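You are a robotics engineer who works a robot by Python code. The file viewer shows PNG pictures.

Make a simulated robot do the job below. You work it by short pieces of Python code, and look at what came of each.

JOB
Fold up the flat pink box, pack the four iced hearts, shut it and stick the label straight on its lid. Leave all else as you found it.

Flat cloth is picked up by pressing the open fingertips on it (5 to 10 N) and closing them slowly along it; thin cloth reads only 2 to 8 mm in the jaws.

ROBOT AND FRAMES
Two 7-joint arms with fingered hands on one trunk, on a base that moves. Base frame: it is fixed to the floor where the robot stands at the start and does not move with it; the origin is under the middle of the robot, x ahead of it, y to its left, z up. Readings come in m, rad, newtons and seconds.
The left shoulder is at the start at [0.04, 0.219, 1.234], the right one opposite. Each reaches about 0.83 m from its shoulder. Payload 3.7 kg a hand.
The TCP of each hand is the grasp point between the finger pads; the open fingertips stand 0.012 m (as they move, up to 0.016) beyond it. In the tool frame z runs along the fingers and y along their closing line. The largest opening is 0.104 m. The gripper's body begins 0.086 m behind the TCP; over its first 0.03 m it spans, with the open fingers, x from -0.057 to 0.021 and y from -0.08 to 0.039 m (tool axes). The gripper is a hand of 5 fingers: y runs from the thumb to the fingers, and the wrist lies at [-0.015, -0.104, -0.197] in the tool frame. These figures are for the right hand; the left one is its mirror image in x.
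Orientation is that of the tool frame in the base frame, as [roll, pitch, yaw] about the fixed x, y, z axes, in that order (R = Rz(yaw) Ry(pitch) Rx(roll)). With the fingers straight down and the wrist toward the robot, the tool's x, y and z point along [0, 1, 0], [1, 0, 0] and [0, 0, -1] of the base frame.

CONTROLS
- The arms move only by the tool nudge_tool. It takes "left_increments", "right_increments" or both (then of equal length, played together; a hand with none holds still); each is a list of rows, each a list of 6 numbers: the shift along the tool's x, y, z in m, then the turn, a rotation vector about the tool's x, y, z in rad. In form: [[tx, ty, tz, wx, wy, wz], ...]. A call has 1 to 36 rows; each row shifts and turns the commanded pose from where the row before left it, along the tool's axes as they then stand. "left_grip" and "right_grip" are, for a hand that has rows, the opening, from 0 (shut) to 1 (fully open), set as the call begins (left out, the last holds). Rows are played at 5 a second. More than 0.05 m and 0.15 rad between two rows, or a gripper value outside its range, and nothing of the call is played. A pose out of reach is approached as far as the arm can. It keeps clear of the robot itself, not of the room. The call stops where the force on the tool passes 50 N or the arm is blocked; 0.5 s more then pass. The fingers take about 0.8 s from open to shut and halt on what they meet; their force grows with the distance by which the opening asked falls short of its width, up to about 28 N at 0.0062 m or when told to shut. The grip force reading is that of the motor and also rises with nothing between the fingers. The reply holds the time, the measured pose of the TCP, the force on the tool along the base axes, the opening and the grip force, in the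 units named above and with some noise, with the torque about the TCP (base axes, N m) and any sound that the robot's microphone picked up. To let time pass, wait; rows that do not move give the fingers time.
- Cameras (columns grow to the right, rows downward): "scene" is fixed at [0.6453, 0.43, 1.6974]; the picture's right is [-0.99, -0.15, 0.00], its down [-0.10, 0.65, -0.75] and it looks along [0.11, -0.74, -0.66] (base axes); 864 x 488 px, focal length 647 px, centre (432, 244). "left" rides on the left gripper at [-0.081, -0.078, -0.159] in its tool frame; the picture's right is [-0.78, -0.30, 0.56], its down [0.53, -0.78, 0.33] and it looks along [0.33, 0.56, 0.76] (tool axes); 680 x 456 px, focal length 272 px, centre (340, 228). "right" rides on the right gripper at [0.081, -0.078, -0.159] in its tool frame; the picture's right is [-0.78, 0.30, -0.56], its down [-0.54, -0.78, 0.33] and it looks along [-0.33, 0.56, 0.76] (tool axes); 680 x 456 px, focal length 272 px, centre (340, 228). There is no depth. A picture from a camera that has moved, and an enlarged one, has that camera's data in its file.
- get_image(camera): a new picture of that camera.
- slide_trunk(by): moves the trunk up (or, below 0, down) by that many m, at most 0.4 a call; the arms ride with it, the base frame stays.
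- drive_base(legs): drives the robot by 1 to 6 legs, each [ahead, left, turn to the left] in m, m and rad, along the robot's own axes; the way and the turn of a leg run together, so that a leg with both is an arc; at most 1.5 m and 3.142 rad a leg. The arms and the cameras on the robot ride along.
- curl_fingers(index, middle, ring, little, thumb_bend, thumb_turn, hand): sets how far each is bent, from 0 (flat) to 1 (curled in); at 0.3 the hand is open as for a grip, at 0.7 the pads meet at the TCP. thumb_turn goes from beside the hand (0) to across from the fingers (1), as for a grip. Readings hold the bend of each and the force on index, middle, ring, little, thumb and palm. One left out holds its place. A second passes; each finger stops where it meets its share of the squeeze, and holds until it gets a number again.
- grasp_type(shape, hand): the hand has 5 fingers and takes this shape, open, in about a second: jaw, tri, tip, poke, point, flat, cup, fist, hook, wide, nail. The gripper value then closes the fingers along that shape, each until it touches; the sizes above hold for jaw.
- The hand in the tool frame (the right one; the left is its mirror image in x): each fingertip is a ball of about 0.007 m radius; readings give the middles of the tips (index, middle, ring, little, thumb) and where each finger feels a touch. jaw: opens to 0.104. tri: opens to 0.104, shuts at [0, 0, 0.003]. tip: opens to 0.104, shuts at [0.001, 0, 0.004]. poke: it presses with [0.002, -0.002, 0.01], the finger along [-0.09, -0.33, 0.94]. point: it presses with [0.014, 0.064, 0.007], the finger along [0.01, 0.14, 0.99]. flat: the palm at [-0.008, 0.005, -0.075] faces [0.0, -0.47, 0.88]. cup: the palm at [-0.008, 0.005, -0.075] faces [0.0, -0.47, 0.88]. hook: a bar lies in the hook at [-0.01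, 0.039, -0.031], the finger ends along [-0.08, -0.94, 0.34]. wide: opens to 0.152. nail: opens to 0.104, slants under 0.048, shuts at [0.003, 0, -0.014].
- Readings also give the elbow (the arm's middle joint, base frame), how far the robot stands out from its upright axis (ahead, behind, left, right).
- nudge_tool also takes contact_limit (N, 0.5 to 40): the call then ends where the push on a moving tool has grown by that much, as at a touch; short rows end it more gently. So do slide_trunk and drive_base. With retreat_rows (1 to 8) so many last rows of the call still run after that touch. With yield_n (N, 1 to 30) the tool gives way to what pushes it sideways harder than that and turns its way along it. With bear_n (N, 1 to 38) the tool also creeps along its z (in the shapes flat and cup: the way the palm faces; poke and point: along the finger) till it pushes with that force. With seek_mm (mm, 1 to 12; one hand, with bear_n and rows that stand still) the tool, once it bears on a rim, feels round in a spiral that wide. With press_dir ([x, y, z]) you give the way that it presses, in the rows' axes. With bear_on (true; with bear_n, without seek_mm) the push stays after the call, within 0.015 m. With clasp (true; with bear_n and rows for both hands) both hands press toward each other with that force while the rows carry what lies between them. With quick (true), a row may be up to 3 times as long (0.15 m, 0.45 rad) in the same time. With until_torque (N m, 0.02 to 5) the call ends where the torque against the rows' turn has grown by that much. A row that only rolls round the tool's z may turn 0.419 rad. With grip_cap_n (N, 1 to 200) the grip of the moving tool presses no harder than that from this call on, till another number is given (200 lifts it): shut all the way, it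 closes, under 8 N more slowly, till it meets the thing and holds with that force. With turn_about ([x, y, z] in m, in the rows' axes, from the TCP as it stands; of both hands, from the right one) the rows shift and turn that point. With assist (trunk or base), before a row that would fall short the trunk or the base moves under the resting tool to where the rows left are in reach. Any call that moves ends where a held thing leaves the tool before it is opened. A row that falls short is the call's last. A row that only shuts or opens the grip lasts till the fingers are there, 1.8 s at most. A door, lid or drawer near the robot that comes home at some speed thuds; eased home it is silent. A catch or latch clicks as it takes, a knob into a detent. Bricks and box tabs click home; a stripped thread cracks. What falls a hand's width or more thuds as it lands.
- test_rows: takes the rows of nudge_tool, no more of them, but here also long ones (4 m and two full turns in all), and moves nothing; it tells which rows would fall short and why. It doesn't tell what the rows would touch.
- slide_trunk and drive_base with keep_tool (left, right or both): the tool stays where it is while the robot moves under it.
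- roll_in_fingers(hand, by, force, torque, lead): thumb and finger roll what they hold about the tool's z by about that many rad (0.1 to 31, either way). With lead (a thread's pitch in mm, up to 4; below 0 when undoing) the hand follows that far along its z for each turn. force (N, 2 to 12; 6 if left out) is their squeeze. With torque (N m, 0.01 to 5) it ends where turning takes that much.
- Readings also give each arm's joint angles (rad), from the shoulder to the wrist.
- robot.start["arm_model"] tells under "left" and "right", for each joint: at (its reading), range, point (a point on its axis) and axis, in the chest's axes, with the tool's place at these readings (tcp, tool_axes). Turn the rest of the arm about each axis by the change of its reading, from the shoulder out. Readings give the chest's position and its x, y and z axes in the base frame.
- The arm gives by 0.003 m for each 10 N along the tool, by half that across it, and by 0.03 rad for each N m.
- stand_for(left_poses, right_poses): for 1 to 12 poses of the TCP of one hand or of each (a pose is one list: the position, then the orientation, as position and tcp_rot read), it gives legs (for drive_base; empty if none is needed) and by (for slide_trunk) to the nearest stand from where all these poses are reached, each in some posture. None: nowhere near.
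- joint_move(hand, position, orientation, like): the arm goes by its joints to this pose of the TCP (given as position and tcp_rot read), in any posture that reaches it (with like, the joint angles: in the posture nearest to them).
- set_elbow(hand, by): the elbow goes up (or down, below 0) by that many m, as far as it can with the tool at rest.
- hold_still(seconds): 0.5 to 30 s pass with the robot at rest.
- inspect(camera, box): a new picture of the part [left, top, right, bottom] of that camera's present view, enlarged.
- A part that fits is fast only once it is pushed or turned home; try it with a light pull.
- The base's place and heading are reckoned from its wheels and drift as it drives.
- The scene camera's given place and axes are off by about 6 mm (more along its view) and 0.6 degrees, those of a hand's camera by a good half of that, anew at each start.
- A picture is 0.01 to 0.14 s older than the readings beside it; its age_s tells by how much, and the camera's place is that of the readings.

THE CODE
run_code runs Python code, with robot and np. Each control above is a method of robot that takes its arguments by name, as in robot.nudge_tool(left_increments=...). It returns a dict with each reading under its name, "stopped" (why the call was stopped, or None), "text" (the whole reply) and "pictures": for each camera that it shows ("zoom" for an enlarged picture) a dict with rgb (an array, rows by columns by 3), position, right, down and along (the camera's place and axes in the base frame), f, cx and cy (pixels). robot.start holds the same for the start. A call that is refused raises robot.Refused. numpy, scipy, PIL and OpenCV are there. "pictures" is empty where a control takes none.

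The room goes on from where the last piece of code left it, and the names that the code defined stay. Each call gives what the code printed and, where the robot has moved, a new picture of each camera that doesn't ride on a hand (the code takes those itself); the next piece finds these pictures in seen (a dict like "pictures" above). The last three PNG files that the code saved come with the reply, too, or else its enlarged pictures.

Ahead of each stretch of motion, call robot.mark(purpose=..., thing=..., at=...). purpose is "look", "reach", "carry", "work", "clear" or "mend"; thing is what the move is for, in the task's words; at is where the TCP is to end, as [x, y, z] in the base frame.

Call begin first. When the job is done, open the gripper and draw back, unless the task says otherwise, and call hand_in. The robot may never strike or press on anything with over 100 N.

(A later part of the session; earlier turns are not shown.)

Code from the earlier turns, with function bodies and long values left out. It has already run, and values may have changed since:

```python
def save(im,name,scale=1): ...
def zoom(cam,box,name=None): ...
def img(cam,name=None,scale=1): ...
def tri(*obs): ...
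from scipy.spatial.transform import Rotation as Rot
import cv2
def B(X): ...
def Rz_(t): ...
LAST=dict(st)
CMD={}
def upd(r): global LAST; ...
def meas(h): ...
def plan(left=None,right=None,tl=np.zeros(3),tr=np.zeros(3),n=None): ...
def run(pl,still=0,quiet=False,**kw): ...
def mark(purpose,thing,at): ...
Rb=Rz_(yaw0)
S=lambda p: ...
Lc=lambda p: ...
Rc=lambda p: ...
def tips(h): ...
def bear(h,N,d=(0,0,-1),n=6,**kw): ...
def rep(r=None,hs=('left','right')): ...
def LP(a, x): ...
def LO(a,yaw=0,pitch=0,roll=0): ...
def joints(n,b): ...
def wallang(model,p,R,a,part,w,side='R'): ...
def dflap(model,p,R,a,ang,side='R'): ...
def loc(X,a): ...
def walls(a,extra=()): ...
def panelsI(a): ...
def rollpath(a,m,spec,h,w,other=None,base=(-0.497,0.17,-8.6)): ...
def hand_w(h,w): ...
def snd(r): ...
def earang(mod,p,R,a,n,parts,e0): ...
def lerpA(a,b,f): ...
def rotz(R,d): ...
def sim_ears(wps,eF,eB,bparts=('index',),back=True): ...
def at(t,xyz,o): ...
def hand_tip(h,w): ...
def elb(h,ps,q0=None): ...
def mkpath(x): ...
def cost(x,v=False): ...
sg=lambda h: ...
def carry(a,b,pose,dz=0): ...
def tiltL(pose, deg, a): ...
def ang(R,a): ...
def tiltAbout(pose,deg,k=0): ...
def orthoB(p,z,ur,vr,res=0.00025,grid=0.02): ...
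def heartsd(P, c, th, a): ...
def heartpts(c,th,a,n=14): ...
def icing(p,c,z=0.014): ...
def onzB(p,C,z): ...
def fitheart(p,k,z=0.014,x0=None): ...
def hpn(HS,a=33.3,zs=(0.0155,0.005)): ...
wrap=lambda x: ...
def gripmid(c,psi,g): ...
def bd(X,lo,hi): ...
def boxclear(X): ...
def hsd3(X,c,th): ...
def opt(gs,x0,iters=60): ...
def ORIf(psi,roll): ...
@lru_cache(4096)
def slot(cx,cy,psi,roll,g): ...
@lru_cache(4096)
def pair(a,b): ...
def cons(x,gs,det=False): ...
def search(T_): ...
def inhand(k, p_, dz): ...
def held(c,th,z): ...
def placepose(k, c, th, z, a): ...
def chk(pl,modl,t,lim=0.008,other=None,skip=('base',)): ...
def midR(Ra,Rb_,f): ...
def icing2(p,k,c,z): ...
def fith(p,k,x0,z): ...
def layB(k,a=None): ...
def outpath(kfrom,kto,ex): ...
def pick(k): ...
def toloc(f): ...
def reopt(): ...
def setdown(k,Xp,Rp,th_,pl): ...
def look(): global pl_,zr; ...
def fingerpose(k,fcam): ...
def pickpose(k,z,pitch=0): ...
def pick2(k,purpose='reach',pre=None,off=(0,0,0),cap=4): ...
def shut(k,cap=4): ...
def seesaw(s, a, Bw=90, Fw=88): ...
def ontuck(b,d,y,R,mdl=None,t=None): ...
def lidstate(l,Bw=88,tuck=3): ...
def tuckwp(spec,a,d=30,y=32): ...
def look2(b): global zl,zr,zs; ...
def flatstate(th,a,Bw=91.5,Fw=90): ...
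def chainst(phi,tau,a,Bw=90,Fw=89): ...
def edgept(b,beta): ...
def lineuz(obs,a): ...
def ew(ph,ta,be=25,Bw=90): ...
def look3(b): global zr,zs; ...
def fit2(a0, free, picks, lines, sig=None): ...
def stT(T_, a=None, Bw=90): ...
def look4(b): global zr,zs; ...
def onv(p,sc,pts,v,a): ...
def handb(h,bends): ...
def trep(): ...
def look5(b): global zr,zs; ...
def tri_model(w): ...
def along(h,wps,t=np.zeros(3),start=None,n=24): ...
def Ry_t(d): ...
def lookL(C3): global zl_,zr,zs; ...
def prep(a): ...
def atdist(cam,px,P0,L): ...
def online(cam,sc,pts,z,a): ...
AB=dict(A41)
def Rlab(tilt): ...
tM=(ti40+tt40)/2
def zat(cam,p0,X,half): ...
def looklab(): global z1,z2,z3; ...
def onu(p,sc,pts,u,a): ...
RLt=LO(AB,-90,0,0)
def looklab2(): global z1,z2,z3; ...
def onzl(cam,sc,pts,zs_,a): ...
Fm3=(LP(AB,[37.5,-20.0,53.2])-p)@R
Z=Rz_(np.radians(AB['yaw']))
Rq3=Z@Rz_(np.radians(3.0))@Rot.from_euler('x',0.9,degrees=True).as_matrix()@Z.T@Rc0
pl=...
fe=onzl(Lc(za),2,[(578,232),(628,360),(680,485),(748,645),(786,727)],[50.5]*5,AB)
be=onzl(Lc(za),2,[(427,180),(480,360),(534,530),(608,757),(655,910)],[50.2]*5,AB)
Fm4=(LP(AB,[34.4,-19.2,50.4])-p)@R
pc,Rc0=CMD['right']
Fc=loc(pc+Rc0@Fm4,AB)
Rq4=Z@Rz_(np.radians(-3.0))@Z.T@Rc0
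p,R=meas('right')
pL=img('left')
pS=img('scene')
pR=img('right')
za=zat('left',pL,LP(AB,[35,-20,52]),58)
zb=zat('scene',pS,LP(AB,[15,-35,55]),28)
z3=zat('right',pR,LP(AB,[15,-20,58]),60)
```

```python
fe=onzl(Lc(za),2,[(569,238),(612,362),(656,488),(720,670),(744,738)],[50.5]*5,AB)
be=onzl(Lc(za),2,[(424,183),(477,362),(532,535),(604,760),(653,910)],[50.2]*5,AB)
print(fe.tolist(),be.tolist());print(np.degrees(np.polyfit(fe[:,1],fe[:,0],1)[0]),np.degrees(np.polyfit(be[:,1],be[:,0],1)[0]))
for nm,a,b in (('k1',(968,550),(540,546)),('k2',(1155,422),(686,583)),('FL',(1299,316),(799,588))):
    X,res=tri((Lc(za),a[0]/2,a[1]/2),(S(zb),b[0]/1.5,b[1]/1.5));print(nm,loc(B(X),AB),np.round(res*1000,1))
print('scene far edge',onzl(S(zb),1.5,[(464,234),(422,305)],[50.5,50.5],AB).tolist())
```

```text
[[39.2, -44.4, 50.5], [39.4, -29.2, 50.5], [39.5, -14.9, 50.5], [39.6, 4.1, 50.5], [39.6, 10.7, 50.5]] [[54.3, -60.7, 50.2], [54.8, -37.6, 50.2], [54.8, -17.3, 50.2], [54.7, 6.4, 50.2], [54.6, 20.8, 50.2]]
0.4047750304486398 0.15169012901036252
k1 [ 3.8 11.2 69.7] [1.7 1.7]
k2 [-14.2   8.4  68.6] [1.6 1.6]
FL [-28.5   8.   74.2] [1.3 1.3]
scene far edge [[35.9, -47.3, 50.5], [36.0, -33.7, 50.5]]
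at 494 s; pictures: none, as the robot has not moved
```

```python
RLt2=LO(AB,-90,2,0);LAST.pop('left_touch',None)
e=LP(AB,[30.5,-19,57])
mark('work','label',e-RLt2@tM)
r=run(plan(left=[(LP(AB,[30.5,-19,62]),RLt2,0.004),(e,RLt2,0.0025)],tl=tM),contact_limit=2.5)
r=bear('left',4.5,n=4)
p,R=meas('left');print('L tips',loc(tips('left')[0],AB),loc(tips('left')[4],AB),[None if t is None else loc(p+R@np.array(t),AB).tolist() for t in LAST.get('left_touch',[])])
pL=img('left');pS=img('scene');pR=img('right')
za=zat('left',pL,LP(AB,[30,-20,52]),64);save(cv2.resize(za['rgb'],None,fx=2,fy=2,interpolation=cv2.INTER_CUBIC),'za.png')
zb=zat('scene',pS,LP(AB,[15,-35,55]),28);save(cv2.resize(zb['rgb'],None,fx=1.2,fy=1.2,interpolation=cv2.INTER_CUBIC),'zb.png')
z3=zat('right',pR,LP(AB,[15,-20,58]),60);save(cv2.resize(z3['rgb'],None,fx=1.5,fy=1.5,interpolation=cv2.INTER_CUBIC),'z3.png')
```

```text
extra {'right_touch': [[0.0072, 0.0011, 0.0024], [-0.0076, -0.0014, 0.0026], None, None, [-0.0012, -0.0009, 0.0038]], 'stopped in row 4 (left hand)': "the force on the tool changed by as much as was asked; the commanded pose now lies on the row's line, as far along as the tool got"}
STOPPED: stopped in row 4 (left hand): the force on the tool changed by as much as was asked; the commanded pose now lies on the row's line, as far along as the tool got
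left tcp [0.0239 0.0364 0.0656] err [0. 0. 0.] 0.000 F [-0.5 -0.1  0.3] M [ 0.05 -0.04  0.  ] w 0.0247 ff [0.0, 0.1, 0.0, 0.0, 0.2, 0.0]
    q [1.127, 0.197, -1.299, 1.098, 1.536, -0.981, -0.73] elbow [-0.135  0.381  0.286] index [21.7 15.1 61.3] [-0.0019, 0.0212, 0.0049]
{'left_mean force': [-0.1, 0.23, 2.57], 'left_still pressing with': 4.5, 'left_touch': [[-0.0046, 0.0227, 0.0122], None, None, None, [-0.0042, -0.0245, 0.0115]], 'right_mean force': [0.73, -0.03, -0.95], 'right_touch': [[0.0056, 0.001, 0.0027], [-0.0081, -0.0006, 0.0021], None, None, [-0.001, -0.0004, 0.0034]]}
left tcp [0.0234 0.0368 0.0644] err [0. 0. 0.] 0.000 F [-1.4 -0.3  3.3] M [0.04 0.02 0.02] w 0.0286 ff [1.2, 0.0, 0.0, 0.0, 2.1, 0.0]
    q [1.122, 0.194, -1.297, 1.091, 1.536, -0.977, -0.733] elbow [-0.138  0.381  0.286] index [23.2 15.6 61.7] [0.0, 0.0211, 0.0033]
[0.59, 0.93, 0.95, 0.96, 0.58, 1.0] [0.0, 0.0211, 0.0033] [[0.0232 0.0156 0.0617]
 [0.0328 0.0414 0.1115]
 [0.0488 0.0451 0.1193]]
L tips [ 30.4 -40.6  61.7] [29.2  1.9 61.9] [[25.8, -42.5, 52.9], None, None, None, [26.1, 4.7, 52.2]]
at 497 s; pictures: scene, za.png, zb.png, z3.png
```

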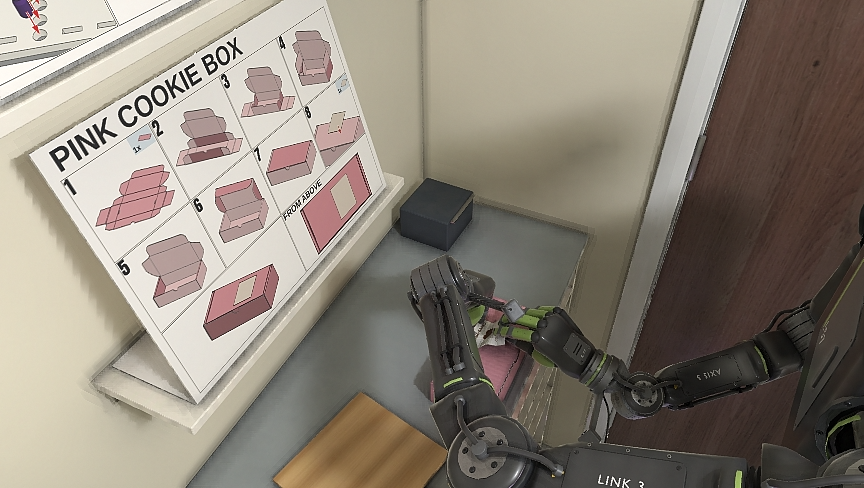

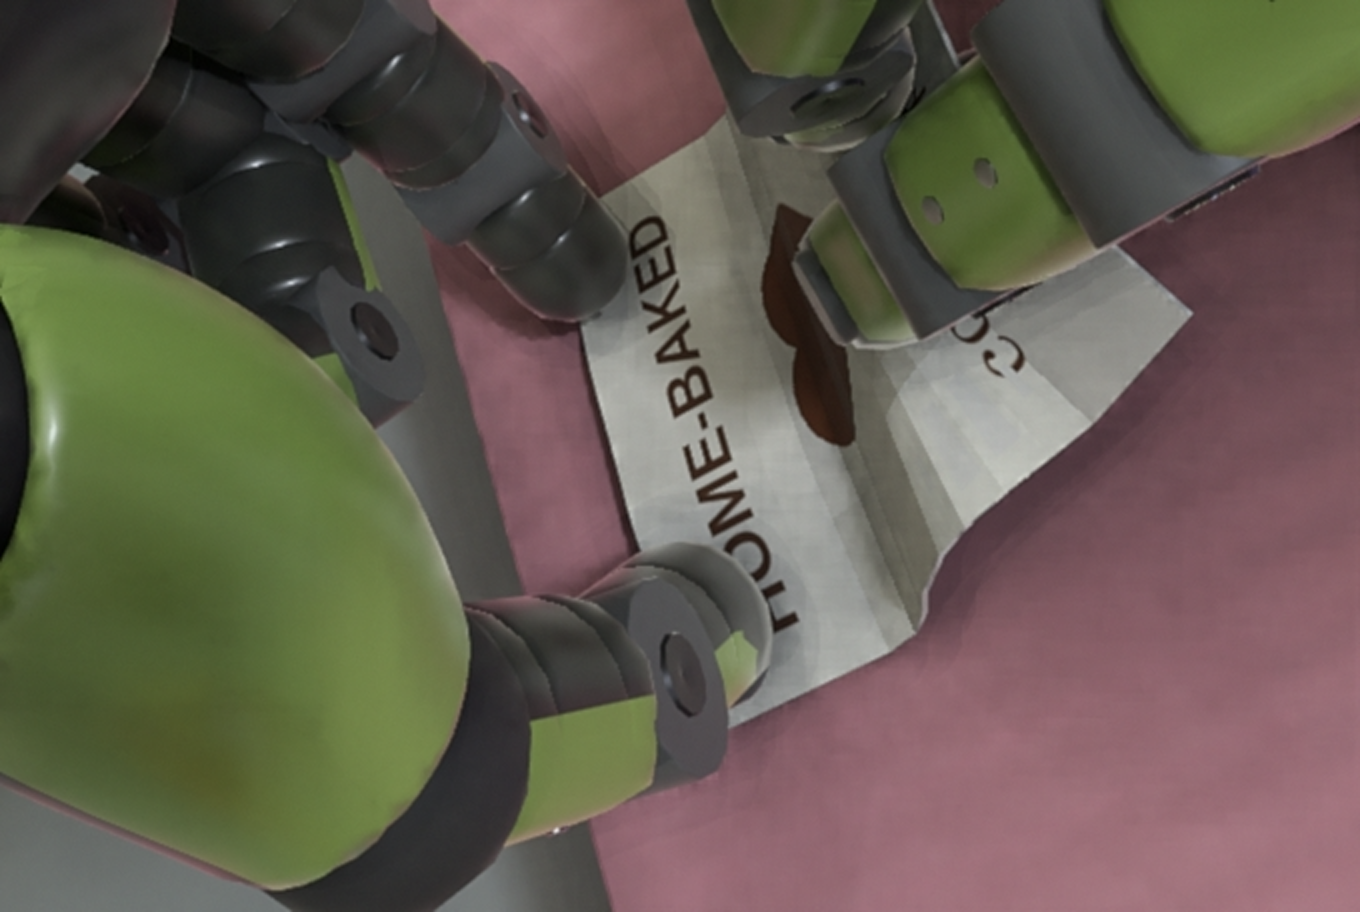

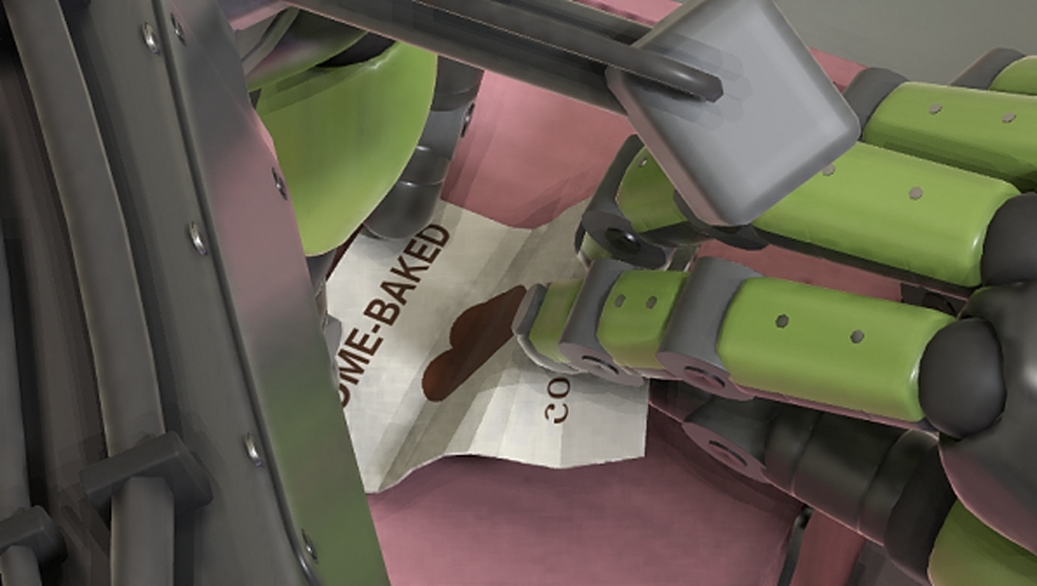

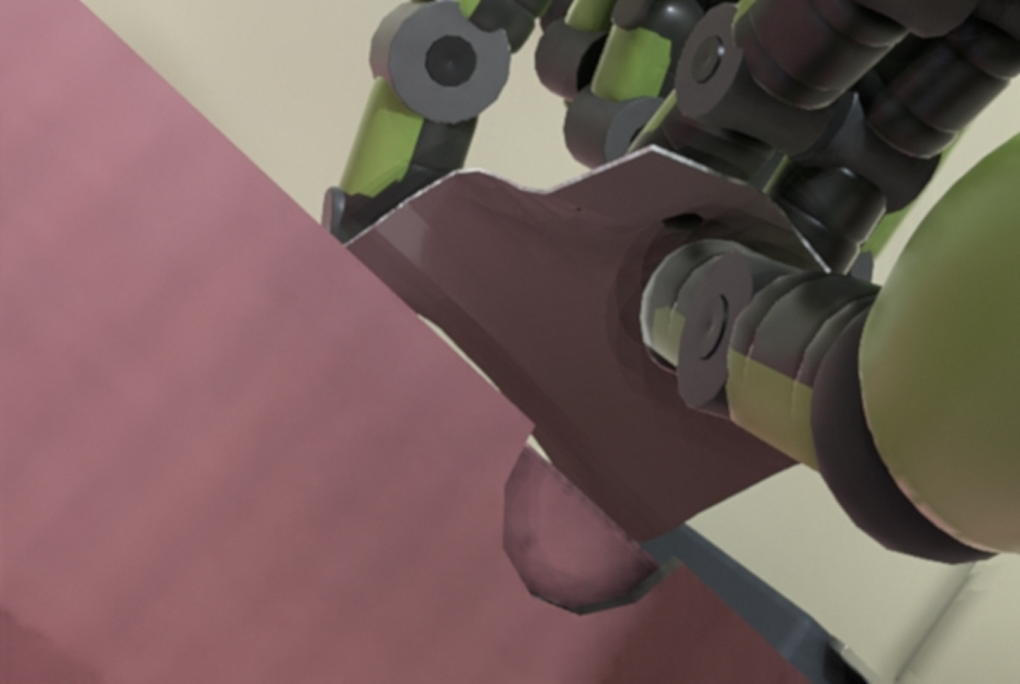

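```python
fe=onzl(Lc(za),2,[(582,325),(597,395),(612,460),(640,550)],[50.8]*4,AB)
be=onzl(Lc(za),2,[(430,235),(477,425),(526,595),(590,822),(613,910)],[50.2]*5,AB)
print(fe.tolist(),be.tolist())
print('left',onzl(Lc(za),2,[(730,728),(810,690),(890,652),(917,632)],[50.8]*4,AB).tolist(),'right',onzl(Lc(za),2,[(600,196),(650,168),(705,135)],[50.8]*3,AB).tolist())
print('scene: far',onzl(S(zb),1.2,[(362,228),(328,277)],[50.8]*2,AB).tolist(),'right',onzl(S(zb),1.2,[(442,202),(505,227),(532,229)],[50.8]*3,AB).tolist(),'left',onzl(S(zb),1.2,[(370,492),(385,487)],[50.8]*2,AB).tolist())
rep()
```

```text
[[36.6, -36.9, 50.8], [37.6, -28.3, 50.8], [38.3, -20.5, 50.8], [38.4, -9.8, 50.8]] [[52.9, -59.7, 50.2], [53.8, -33.5, 50.2], [53.7, -12.2, 50.2], [53.7, 12.8, 50.2], [53.9, 21.5, 50.2]]
left [[35.0, 11.1, 50.8], [25.5, 11.5, 50.8], [16.4, 11.8, 50.8], [13.1, 11.3, 50.8]] right [[29.2, -50.3, 50.8], [22.1, -49.7, 50.8], [14.4, -49.3, 50.8]]
scene: far [[33.7, -38.3, 50.8], [34.6, -26.4, 50.8]] right [[24.2, -49.1, 50.8], [13.0, -48.5, 50.8], [8.9, -50.0, 50.8]] left [[11.6, 11.3, 50.8], [9.9, 9.4, 50.8]]
left tcp [0.0234 0.0368 0.0644] err [0. 0. 0.] 0.000 F [-1.4 -0.3  3.3] M [0.04 0.02 0.02] w 0.0286 ff [1.2, 0.0, 0.0, 0.0, 2.1, 0.0]
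    q [1.122, 0.194, -1.297, 1.091, 1.536, -0.977, -0.733] elbow [-0.138  0.381  0.286] index [23.2 15.6 61.7] [0.0, 0.0211, 0.0033]
right tcp [-0.0251  0.0413  0.0811] err [ 2.1  1.7 -2.3] 0.003 F [ 0.6  0.5 -1.3] M [ 0.02  0.01 -0.03] w 0.0 ff [1.0, 0.8, 0.1, 0.0, 2.1, 0.0]
    q [0.035, 0.272, -0.838, 1.642, -1.868, -0.859, 1.756] elbow [-0.473 -0.125  0.105] index [-17.4  49.9  83.9] [0.0088, 0.0068, 0.0042]
at 497 s; pictures: none, as the robot has not moved
```

```python
pL=img('left');za=zat('left',pL,LP(AB,[30,-20,52]),42);save(cv2.resize(za['rgb'],None,fx=2,fy=2,interpolation=cv2.INTER_CUBIC),'za.png')
```

```text
at 497 s; pictures: za.png
```

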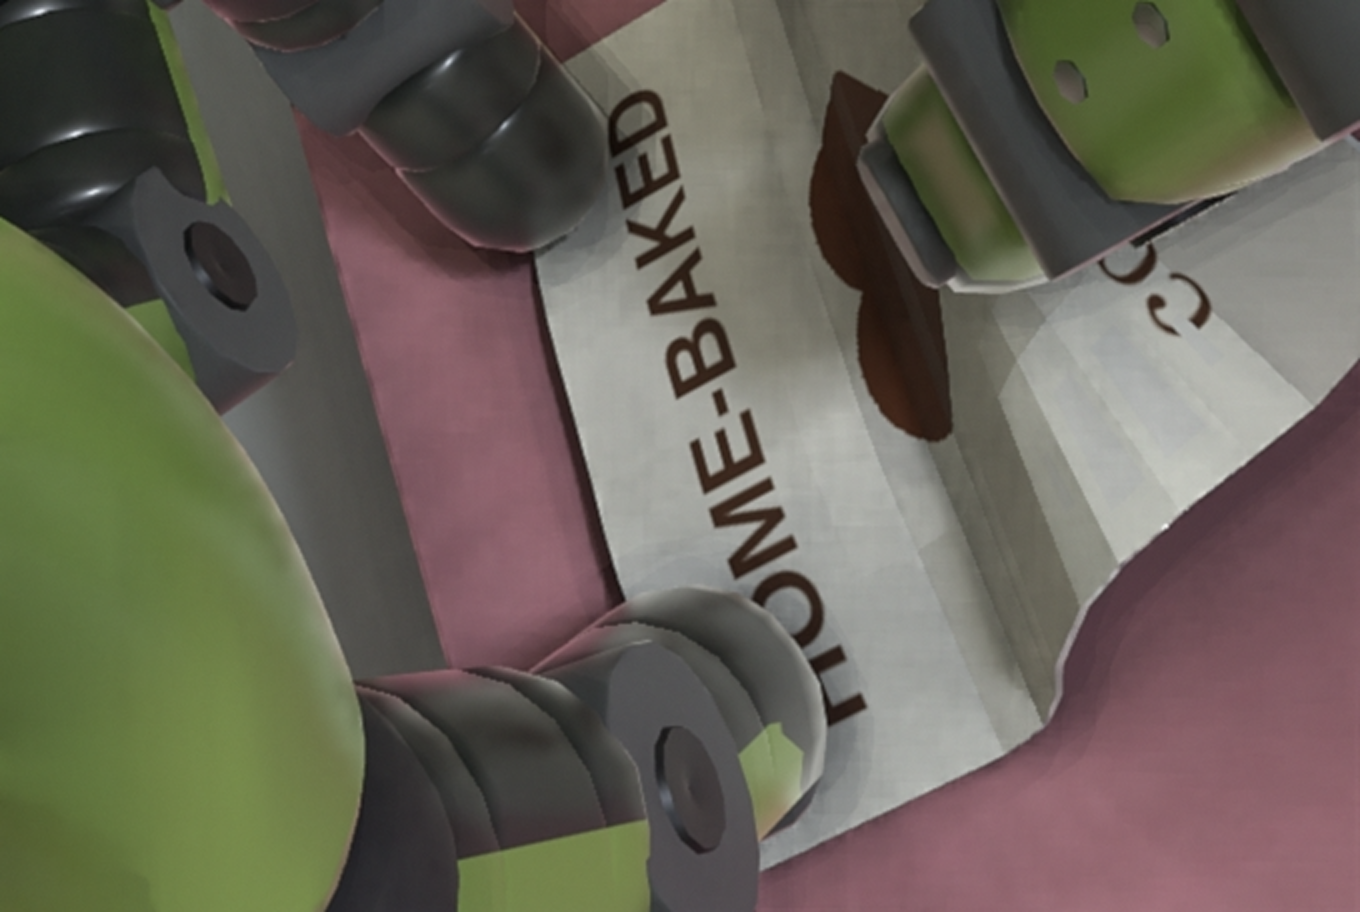

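```python
tx=onzl(Lc(za),2,[(866,708),(797,545),(765,462),(736,366),(718,303),(697,235),(678,171),(668,128)],[50.8]*8,AB);print(tx[:,:2].tolist())
be=onzl(Lc(za),2,[(298,118),(345,300),(398,480),(448,668)],[50.2]*4,AB);print(be[:,:2].tolist())
print('left',onzl(Lc(za),2,[(762,872),(880,812),(1003,753)],[50.8]*3,AB)[:,:2].tolist(),'right',onzl(Lc(za),2,[(563,63),(668,2)],[50.8]*2,AB)[:,:2].tolist())
```

```text
[[24.2, 5.0], [24.8, -7.0], [24.9, -13.4], [24.5, -20.8], [24.1, -25.7], [23.9, -31.2], [23.5, -36.6], [23.1, -40.1]]
[[53.5, -60.2], [53.9, -43.1], [53.7, -27.3], [53.9, -12.3]]
left [[35.0, 11.2], [25.7, 11.3], [16.5, 11.7]] right [[29.3, -50.0], [19.5, -49.4]]
at 497 s; pictures: none, as the robot has not moved
```

```python
LAST.pop('right_touch',None)
pc,Rc0=CMD['right'];c=loc(pc,AB);print(c)
e=LP(AB,[-85,-22,92])
mark('clear','label',e)
r=upd(robot.nudge_tool(right_increments=[[0.]*6],right_grip=0.13));print(r.get('stopped'),LAST['right_gripper_width'],r.get('left_still pressing with'))
r=run(plan(right=[(LP(AB,c+[-14,0,0]),Rc0,0.006),(LP(AB,c+[-34,-1,1]),Rc0,0.01),(e,Rc0,0.018)]),still=1)
rep()
pL=img('left');pS=img('scene');pR=img('right')
za=zat('left',pL,LP(AB,[5,-20,52]),80);save(cv2.resize(za['rgb'],None,fx=2,fy=2,interpolation=cv2.INTER_CUBIC),'za.png')
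zb=zat('scene',pS,LP(AB,[0,-25,55]),34);save(cv2.resize(zb['rgb'],None,fx=1.2,fy=1.2,interpolation=cv2.INTER_CUBIC),'zb.png')
z3=zat('right',pR,LP(AB,[0,-20,55]),55);save(cv2.resize(z3['rgb'],None,fx=1.5,fy=1.5,interpolation=cv2.INTER_CUBIC),'z3.png')
```

```text
[-20.2 -17.2  83.4]
None 0.0148 4.5
extra {'left_still pressing with': 4.5, 'left_touch': [None, None, None, None, [-0.004, -0.0254, 0.0116]], 'right_touch': [None, None, None, None, [-0.0023, -0.0097, 0.0058]]}
right tcp [-0.0903  0.0383  0.0922] err [1.6 2.7 0.2] 0.003 F [-0.5  0.6 -0.2] M [ 0.   -0.01 -0.02] w 0.0139 ff [0.1, 0.0, 0.1, 0.0, 0.3, 0.0]
    q [-0.119, 0.358, -0.867, 1.826, -1.897, -0.915, 1.702] elbow [-0.526 -0.147  0.114] index [-80.2  47.9 100.7] [0.0088, 0.0131, 0.0044]
left tcp [0.0228 0.0362 0.0623] err [-0.6 -0.6 -2.1] 0.003 F [-1.3  1.   3.8] M [0.1  0.   0.02] w 0.0309 ff [0.0, 0.1, 0.0, 0.0, 3.7, 0.1]
    q [1.121, 0.19, -1.297, 1.08, 1.536, -0.979, -0.74] elbow [-0.136  0.382  0.283] index [22.5 14.9 59.8] [-0.0001, 0.0212, 0.0031]
right tcp [-0.0903  0.0383  0.0922] err [1.6 2.7 0.2] 0.003 F [-0.5  0.6 -0.2] M [ 0.   -0.01 -0.02] w 0.0139 ff [0.1, 0.0, 0.1, 0.0, 0.3, 0.0]
    q [-0.119, 0.358, -0.867, 1.826, -1.897, -0.915, 1.702] elbow [-0.526 -0.147  0.114] index [-80.2  47.9 100.7] [0.0088, 0.0131, 0.0044]
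at 501 s; pictures: scene, za.png, zb.png, z3.png
```

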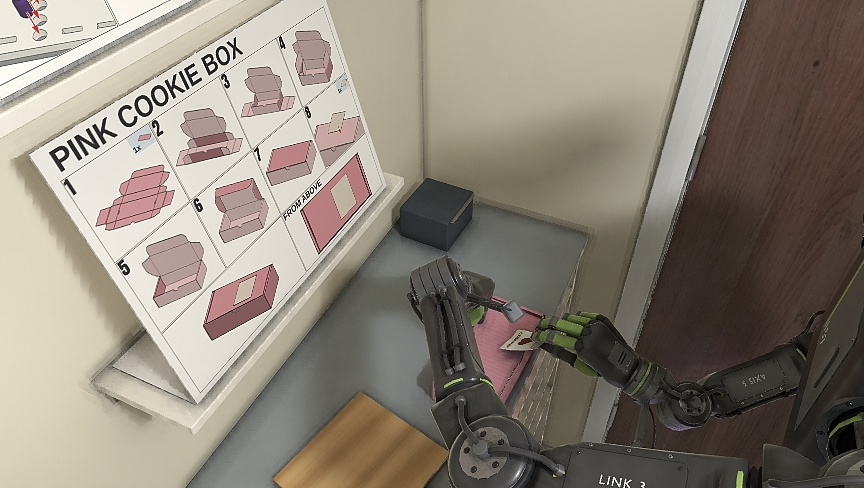

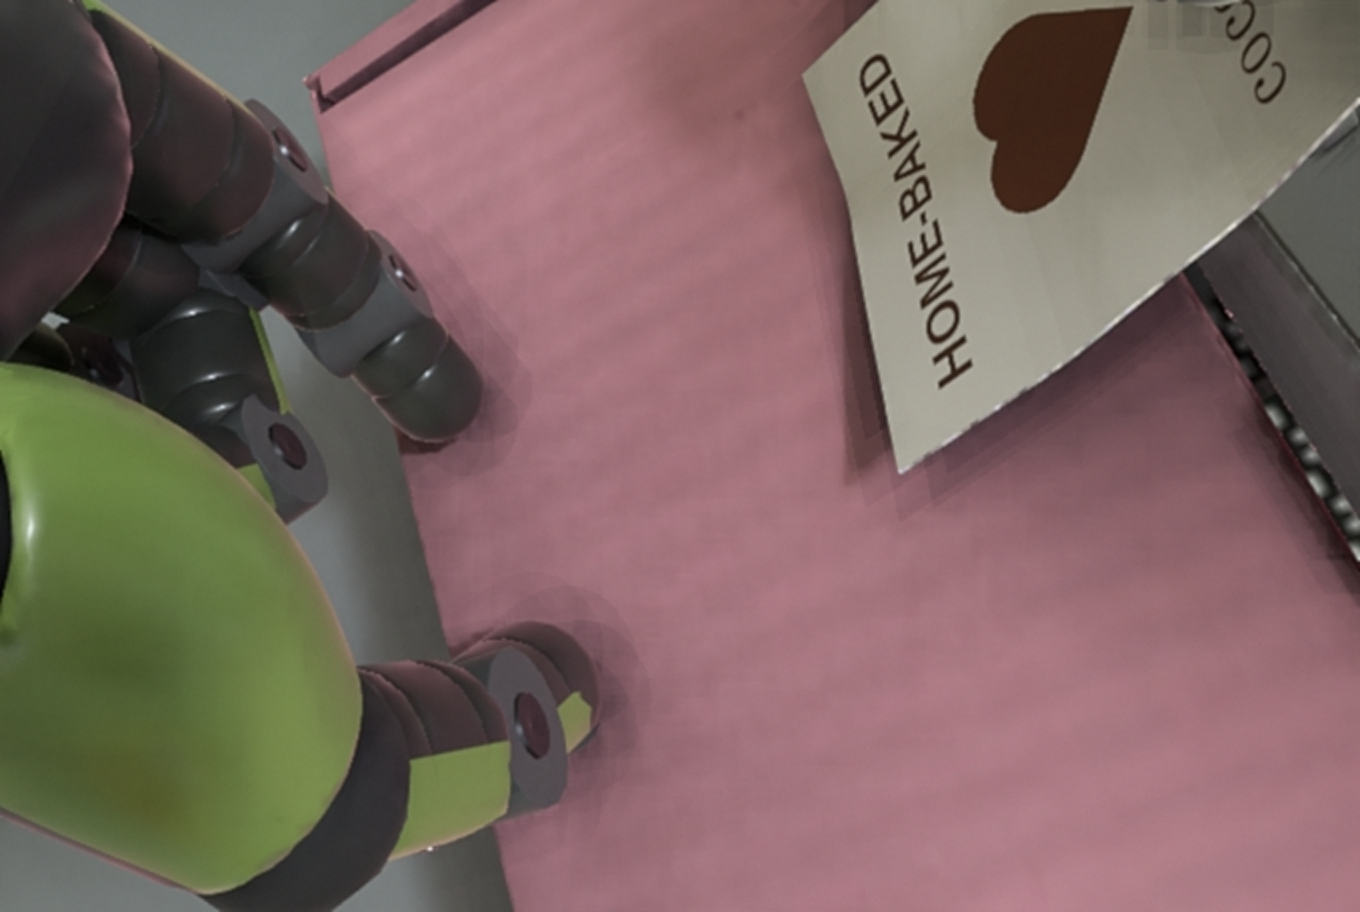

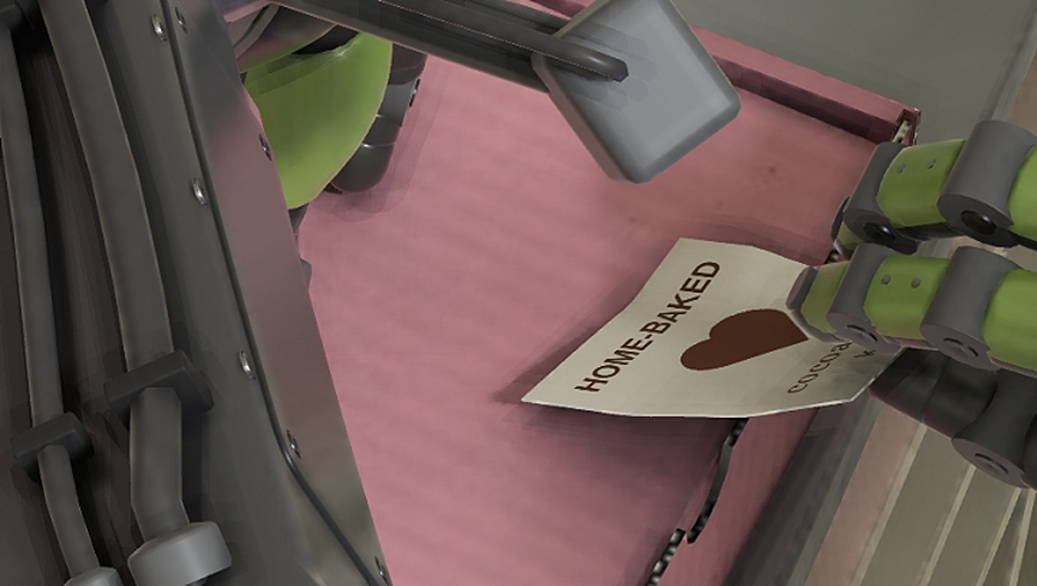

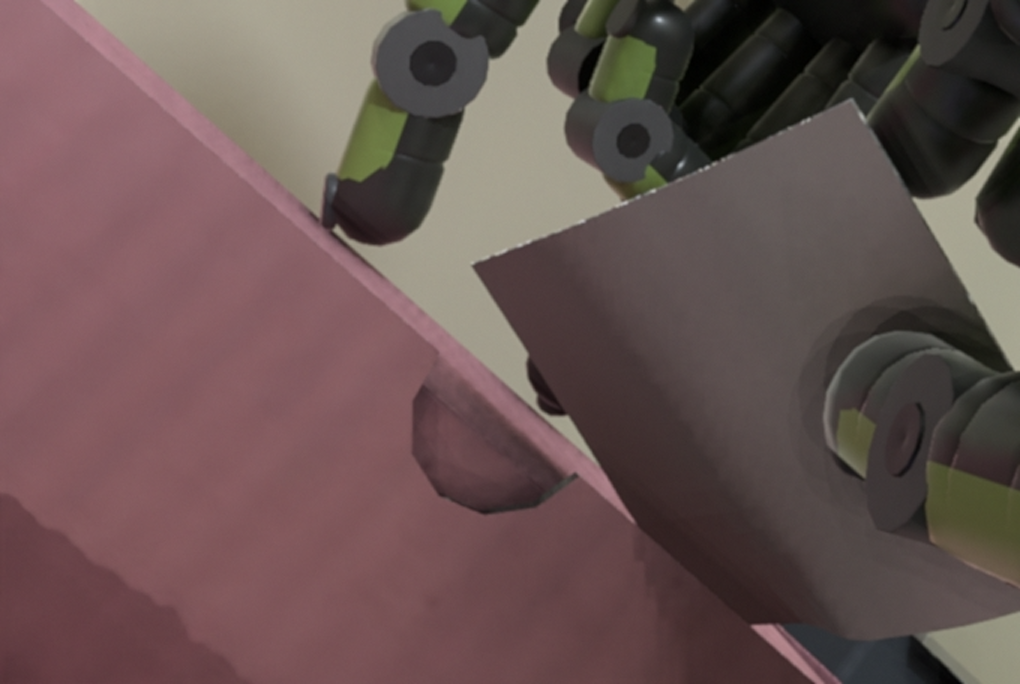

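```python
r=upd(robot.hold_still(seconds=1.0));print(np.round(Rb.T@np.array(r['right_mean force']),2),np.round(Rb.T@np.array(r['left_mean force']),2),r.get('right_touch'),r['right_finger forces'],r['right_fingertips'][4],r.get('left_touch'))
pL=img('left');pS=img('scene');pR=img('right');X=LP(AB,[-52,-22,68])
za=zat('left',pL,X,85);save(cv2.resize(za['rgb'],None,fx=1.6,fy=1.6,interpolation=cv2.INTER_CUBIC),'za.png')
zb=zat('scene',pS,X,26);save(cv2.resize(zb['rgb'],None,fx=1.4,fy=1.4,interpolation=cv2.INTER_CUBIC),'zb.png')
z3=zat('right',pR,X,58);save(cv2.resize(z3['rgb'],None,fx=1.6,fy=1.6,interpolation=cv2.INTER_CUBIC),'z3.png')
```

```text
[-0.01  0.18  0.16] [-0.89  1.65  4.59] [None, None, None, None, [-0.0029, -0.0103, 0.0054]] [0.0, 0.0, 0.0, 0.1, 0.3, 0.0] [0.0001, -0.016, 0.002] [None, None, None, None, [-0.0038, -0.0253, 0.0118]]
at 502 s; pictures: scene, za.png, zb.png, z3.png
```

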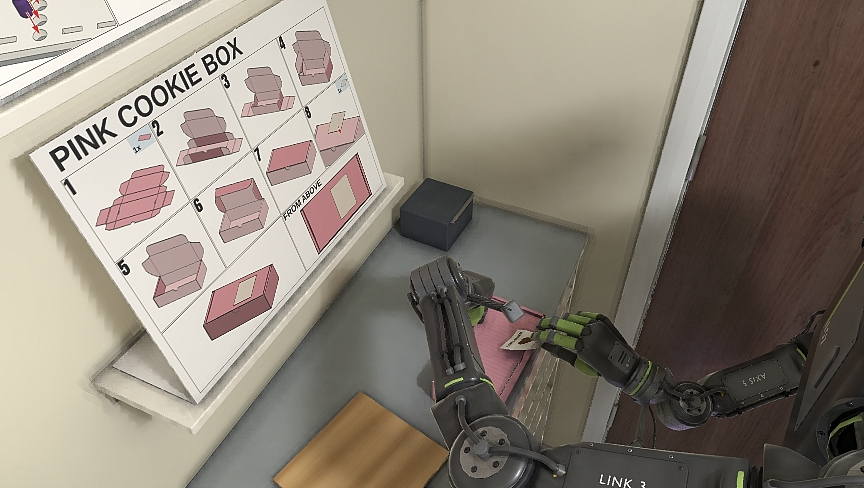

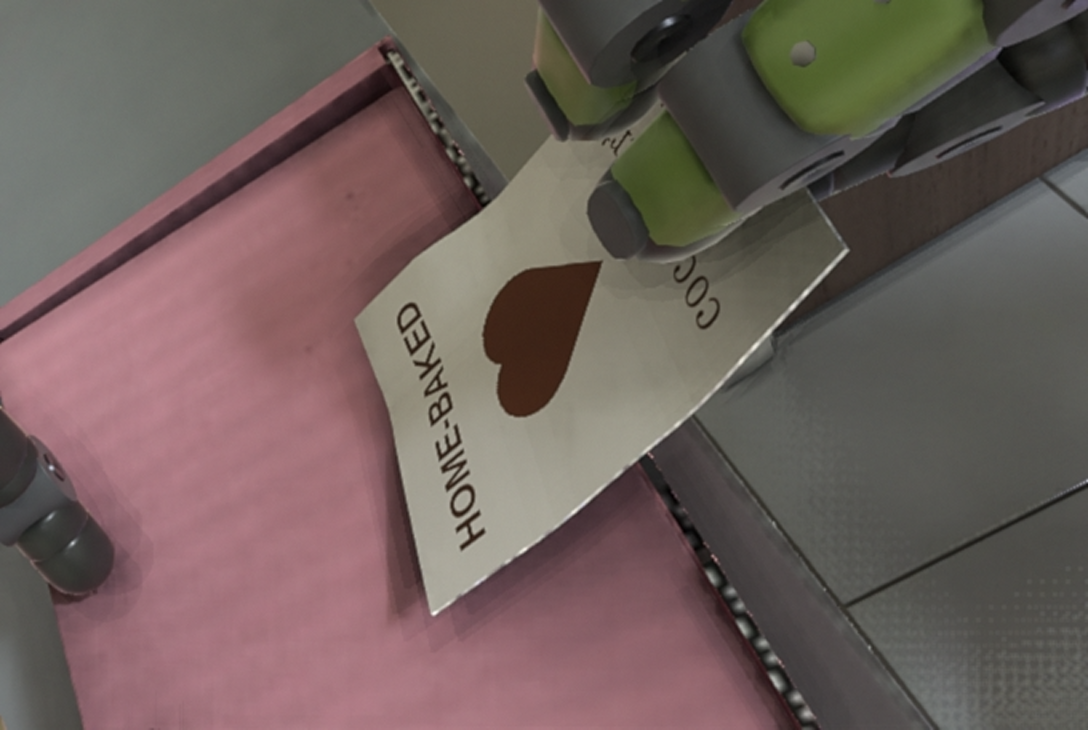

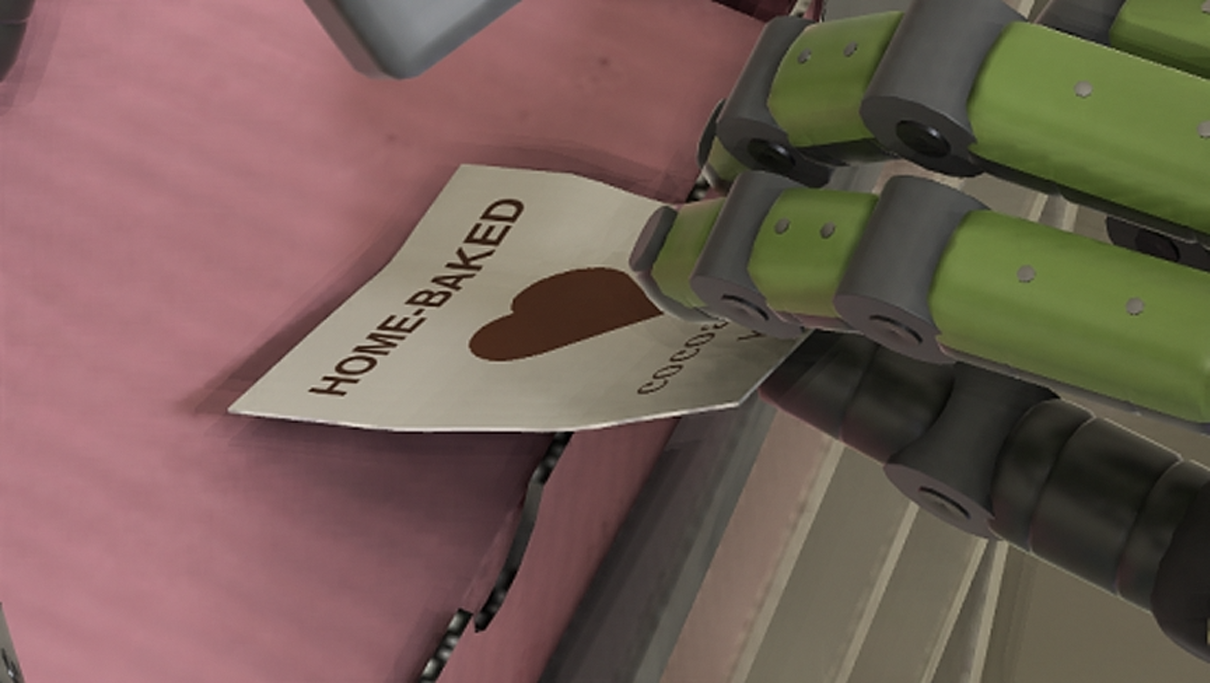

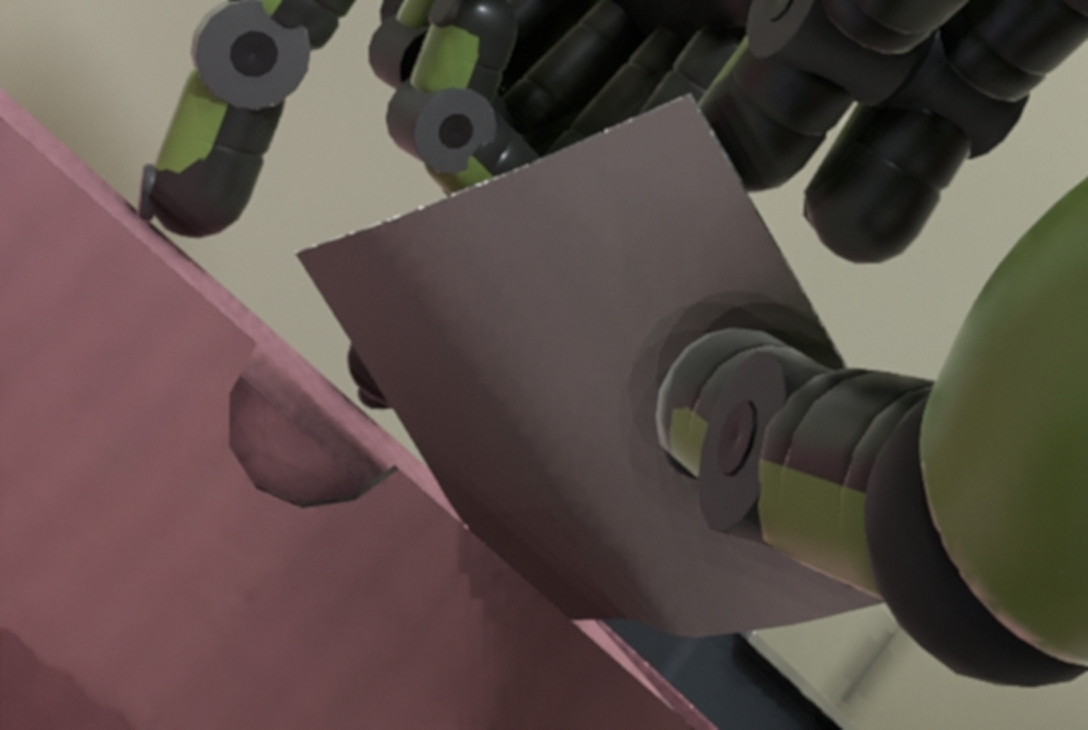

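```python
p,R=meas('right');PT={}
ob={'BL':((432,615),(230,410),(298,254)),'FL':((849,251),(740,404),(690,95)),'BR':((355,320),(462,164),None),'farkink':((388,405),(383,270),None),'rkink':((412,258),(570,174),None),'heart tip':((602,261),None,None)}
for k,(a,b,c) in ob.items():
    o=[]
    if a: o.append((Lc(za),a[0]/1.6,a[1]/1.6))
    if b: o.append((S(zb),b[0]/1.4,b[1]/1.4))
    if c: o.append((Rc(z3),c[0]/1.6,c[1]/1.6))
    if len(o)>1: X,res=tri(*o);PT[k]=B(X);print(k,loc(B(X),AB),'tool',np.round((B(X)-p)@R*1000,1),np.round(res*1000,1))
tc=p+R@np.array(LAST['right_touch'][4]);th=tips('right')[4];print('touch',loc(tc,AB),'thumb',loc(th,AB),'normal',np.round((tc-th)/np.linalg.norm(tc-th),2))
print('front wall',online(S(zb),1.4,[(430,675),(460,615),(562,440),(700,190)],0.0505,AB).tolist())
print('front wall L',online(Lc(za),1.6,[(392,52),(480,198),(665,485),(805,720)],0.0505,AB).tolist())
```

```text
BL [-21.7   2.3  60.1] tool [37.3 -3.3 63. ] [0.9 1.2 1.2]
FL [-84.    4.5  96.4] tool [22.4  7.8 -6.8] [0.7 1.1 1.3]
BR [-29.2 -65.9  36.6] tool [-24.  -39.1  77.9] [0. 0.]
farkink [-25.9 -48.   32.9] tool [ -5.5 -38.2  78.5] [0.5 0.5]
rkink [-44.2 -64.   44.6] tool [-26.1 -36.8  61.1] [0.5 0.5]
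touch [-82.8 -25.5  81.7] thumb [-87.6 -22.9  76.9] normal [ 0.65 -0.37  0.66]
front wall [[-56.5, 23.6], [-56.7, 13.6], [-58.7, -17.2], [-60.9, -63.0]]
front wall L [[-62.0, -103.5], [-59.5, -62.7], [-57.1, -1.6], [-54.6, 34.3]]
at 502 s; pictures: none, as the robot has not moved
```

```python
pL=img('left');save(cv2.resize(pL['rgb'],None,fx=2,fy=2,interpolation=cv2.INTER_CUBIC),'l.png')
zb=zoom('scene',[425,285,555,430]);save(cv2.resize(zb['rgb'],None,fx=1.6,fy=1.6,interpolation=cv2.INTER_CUBIC),'zb.png')
pR=img('right');save(cv2.resize(pR['rgb'],None,fx=2,fy=2,interpolation=cv2.INTER_CUBIC),'r.png')
```

```text
at 502 s; pictures: l.png, zb.png, r.png
```

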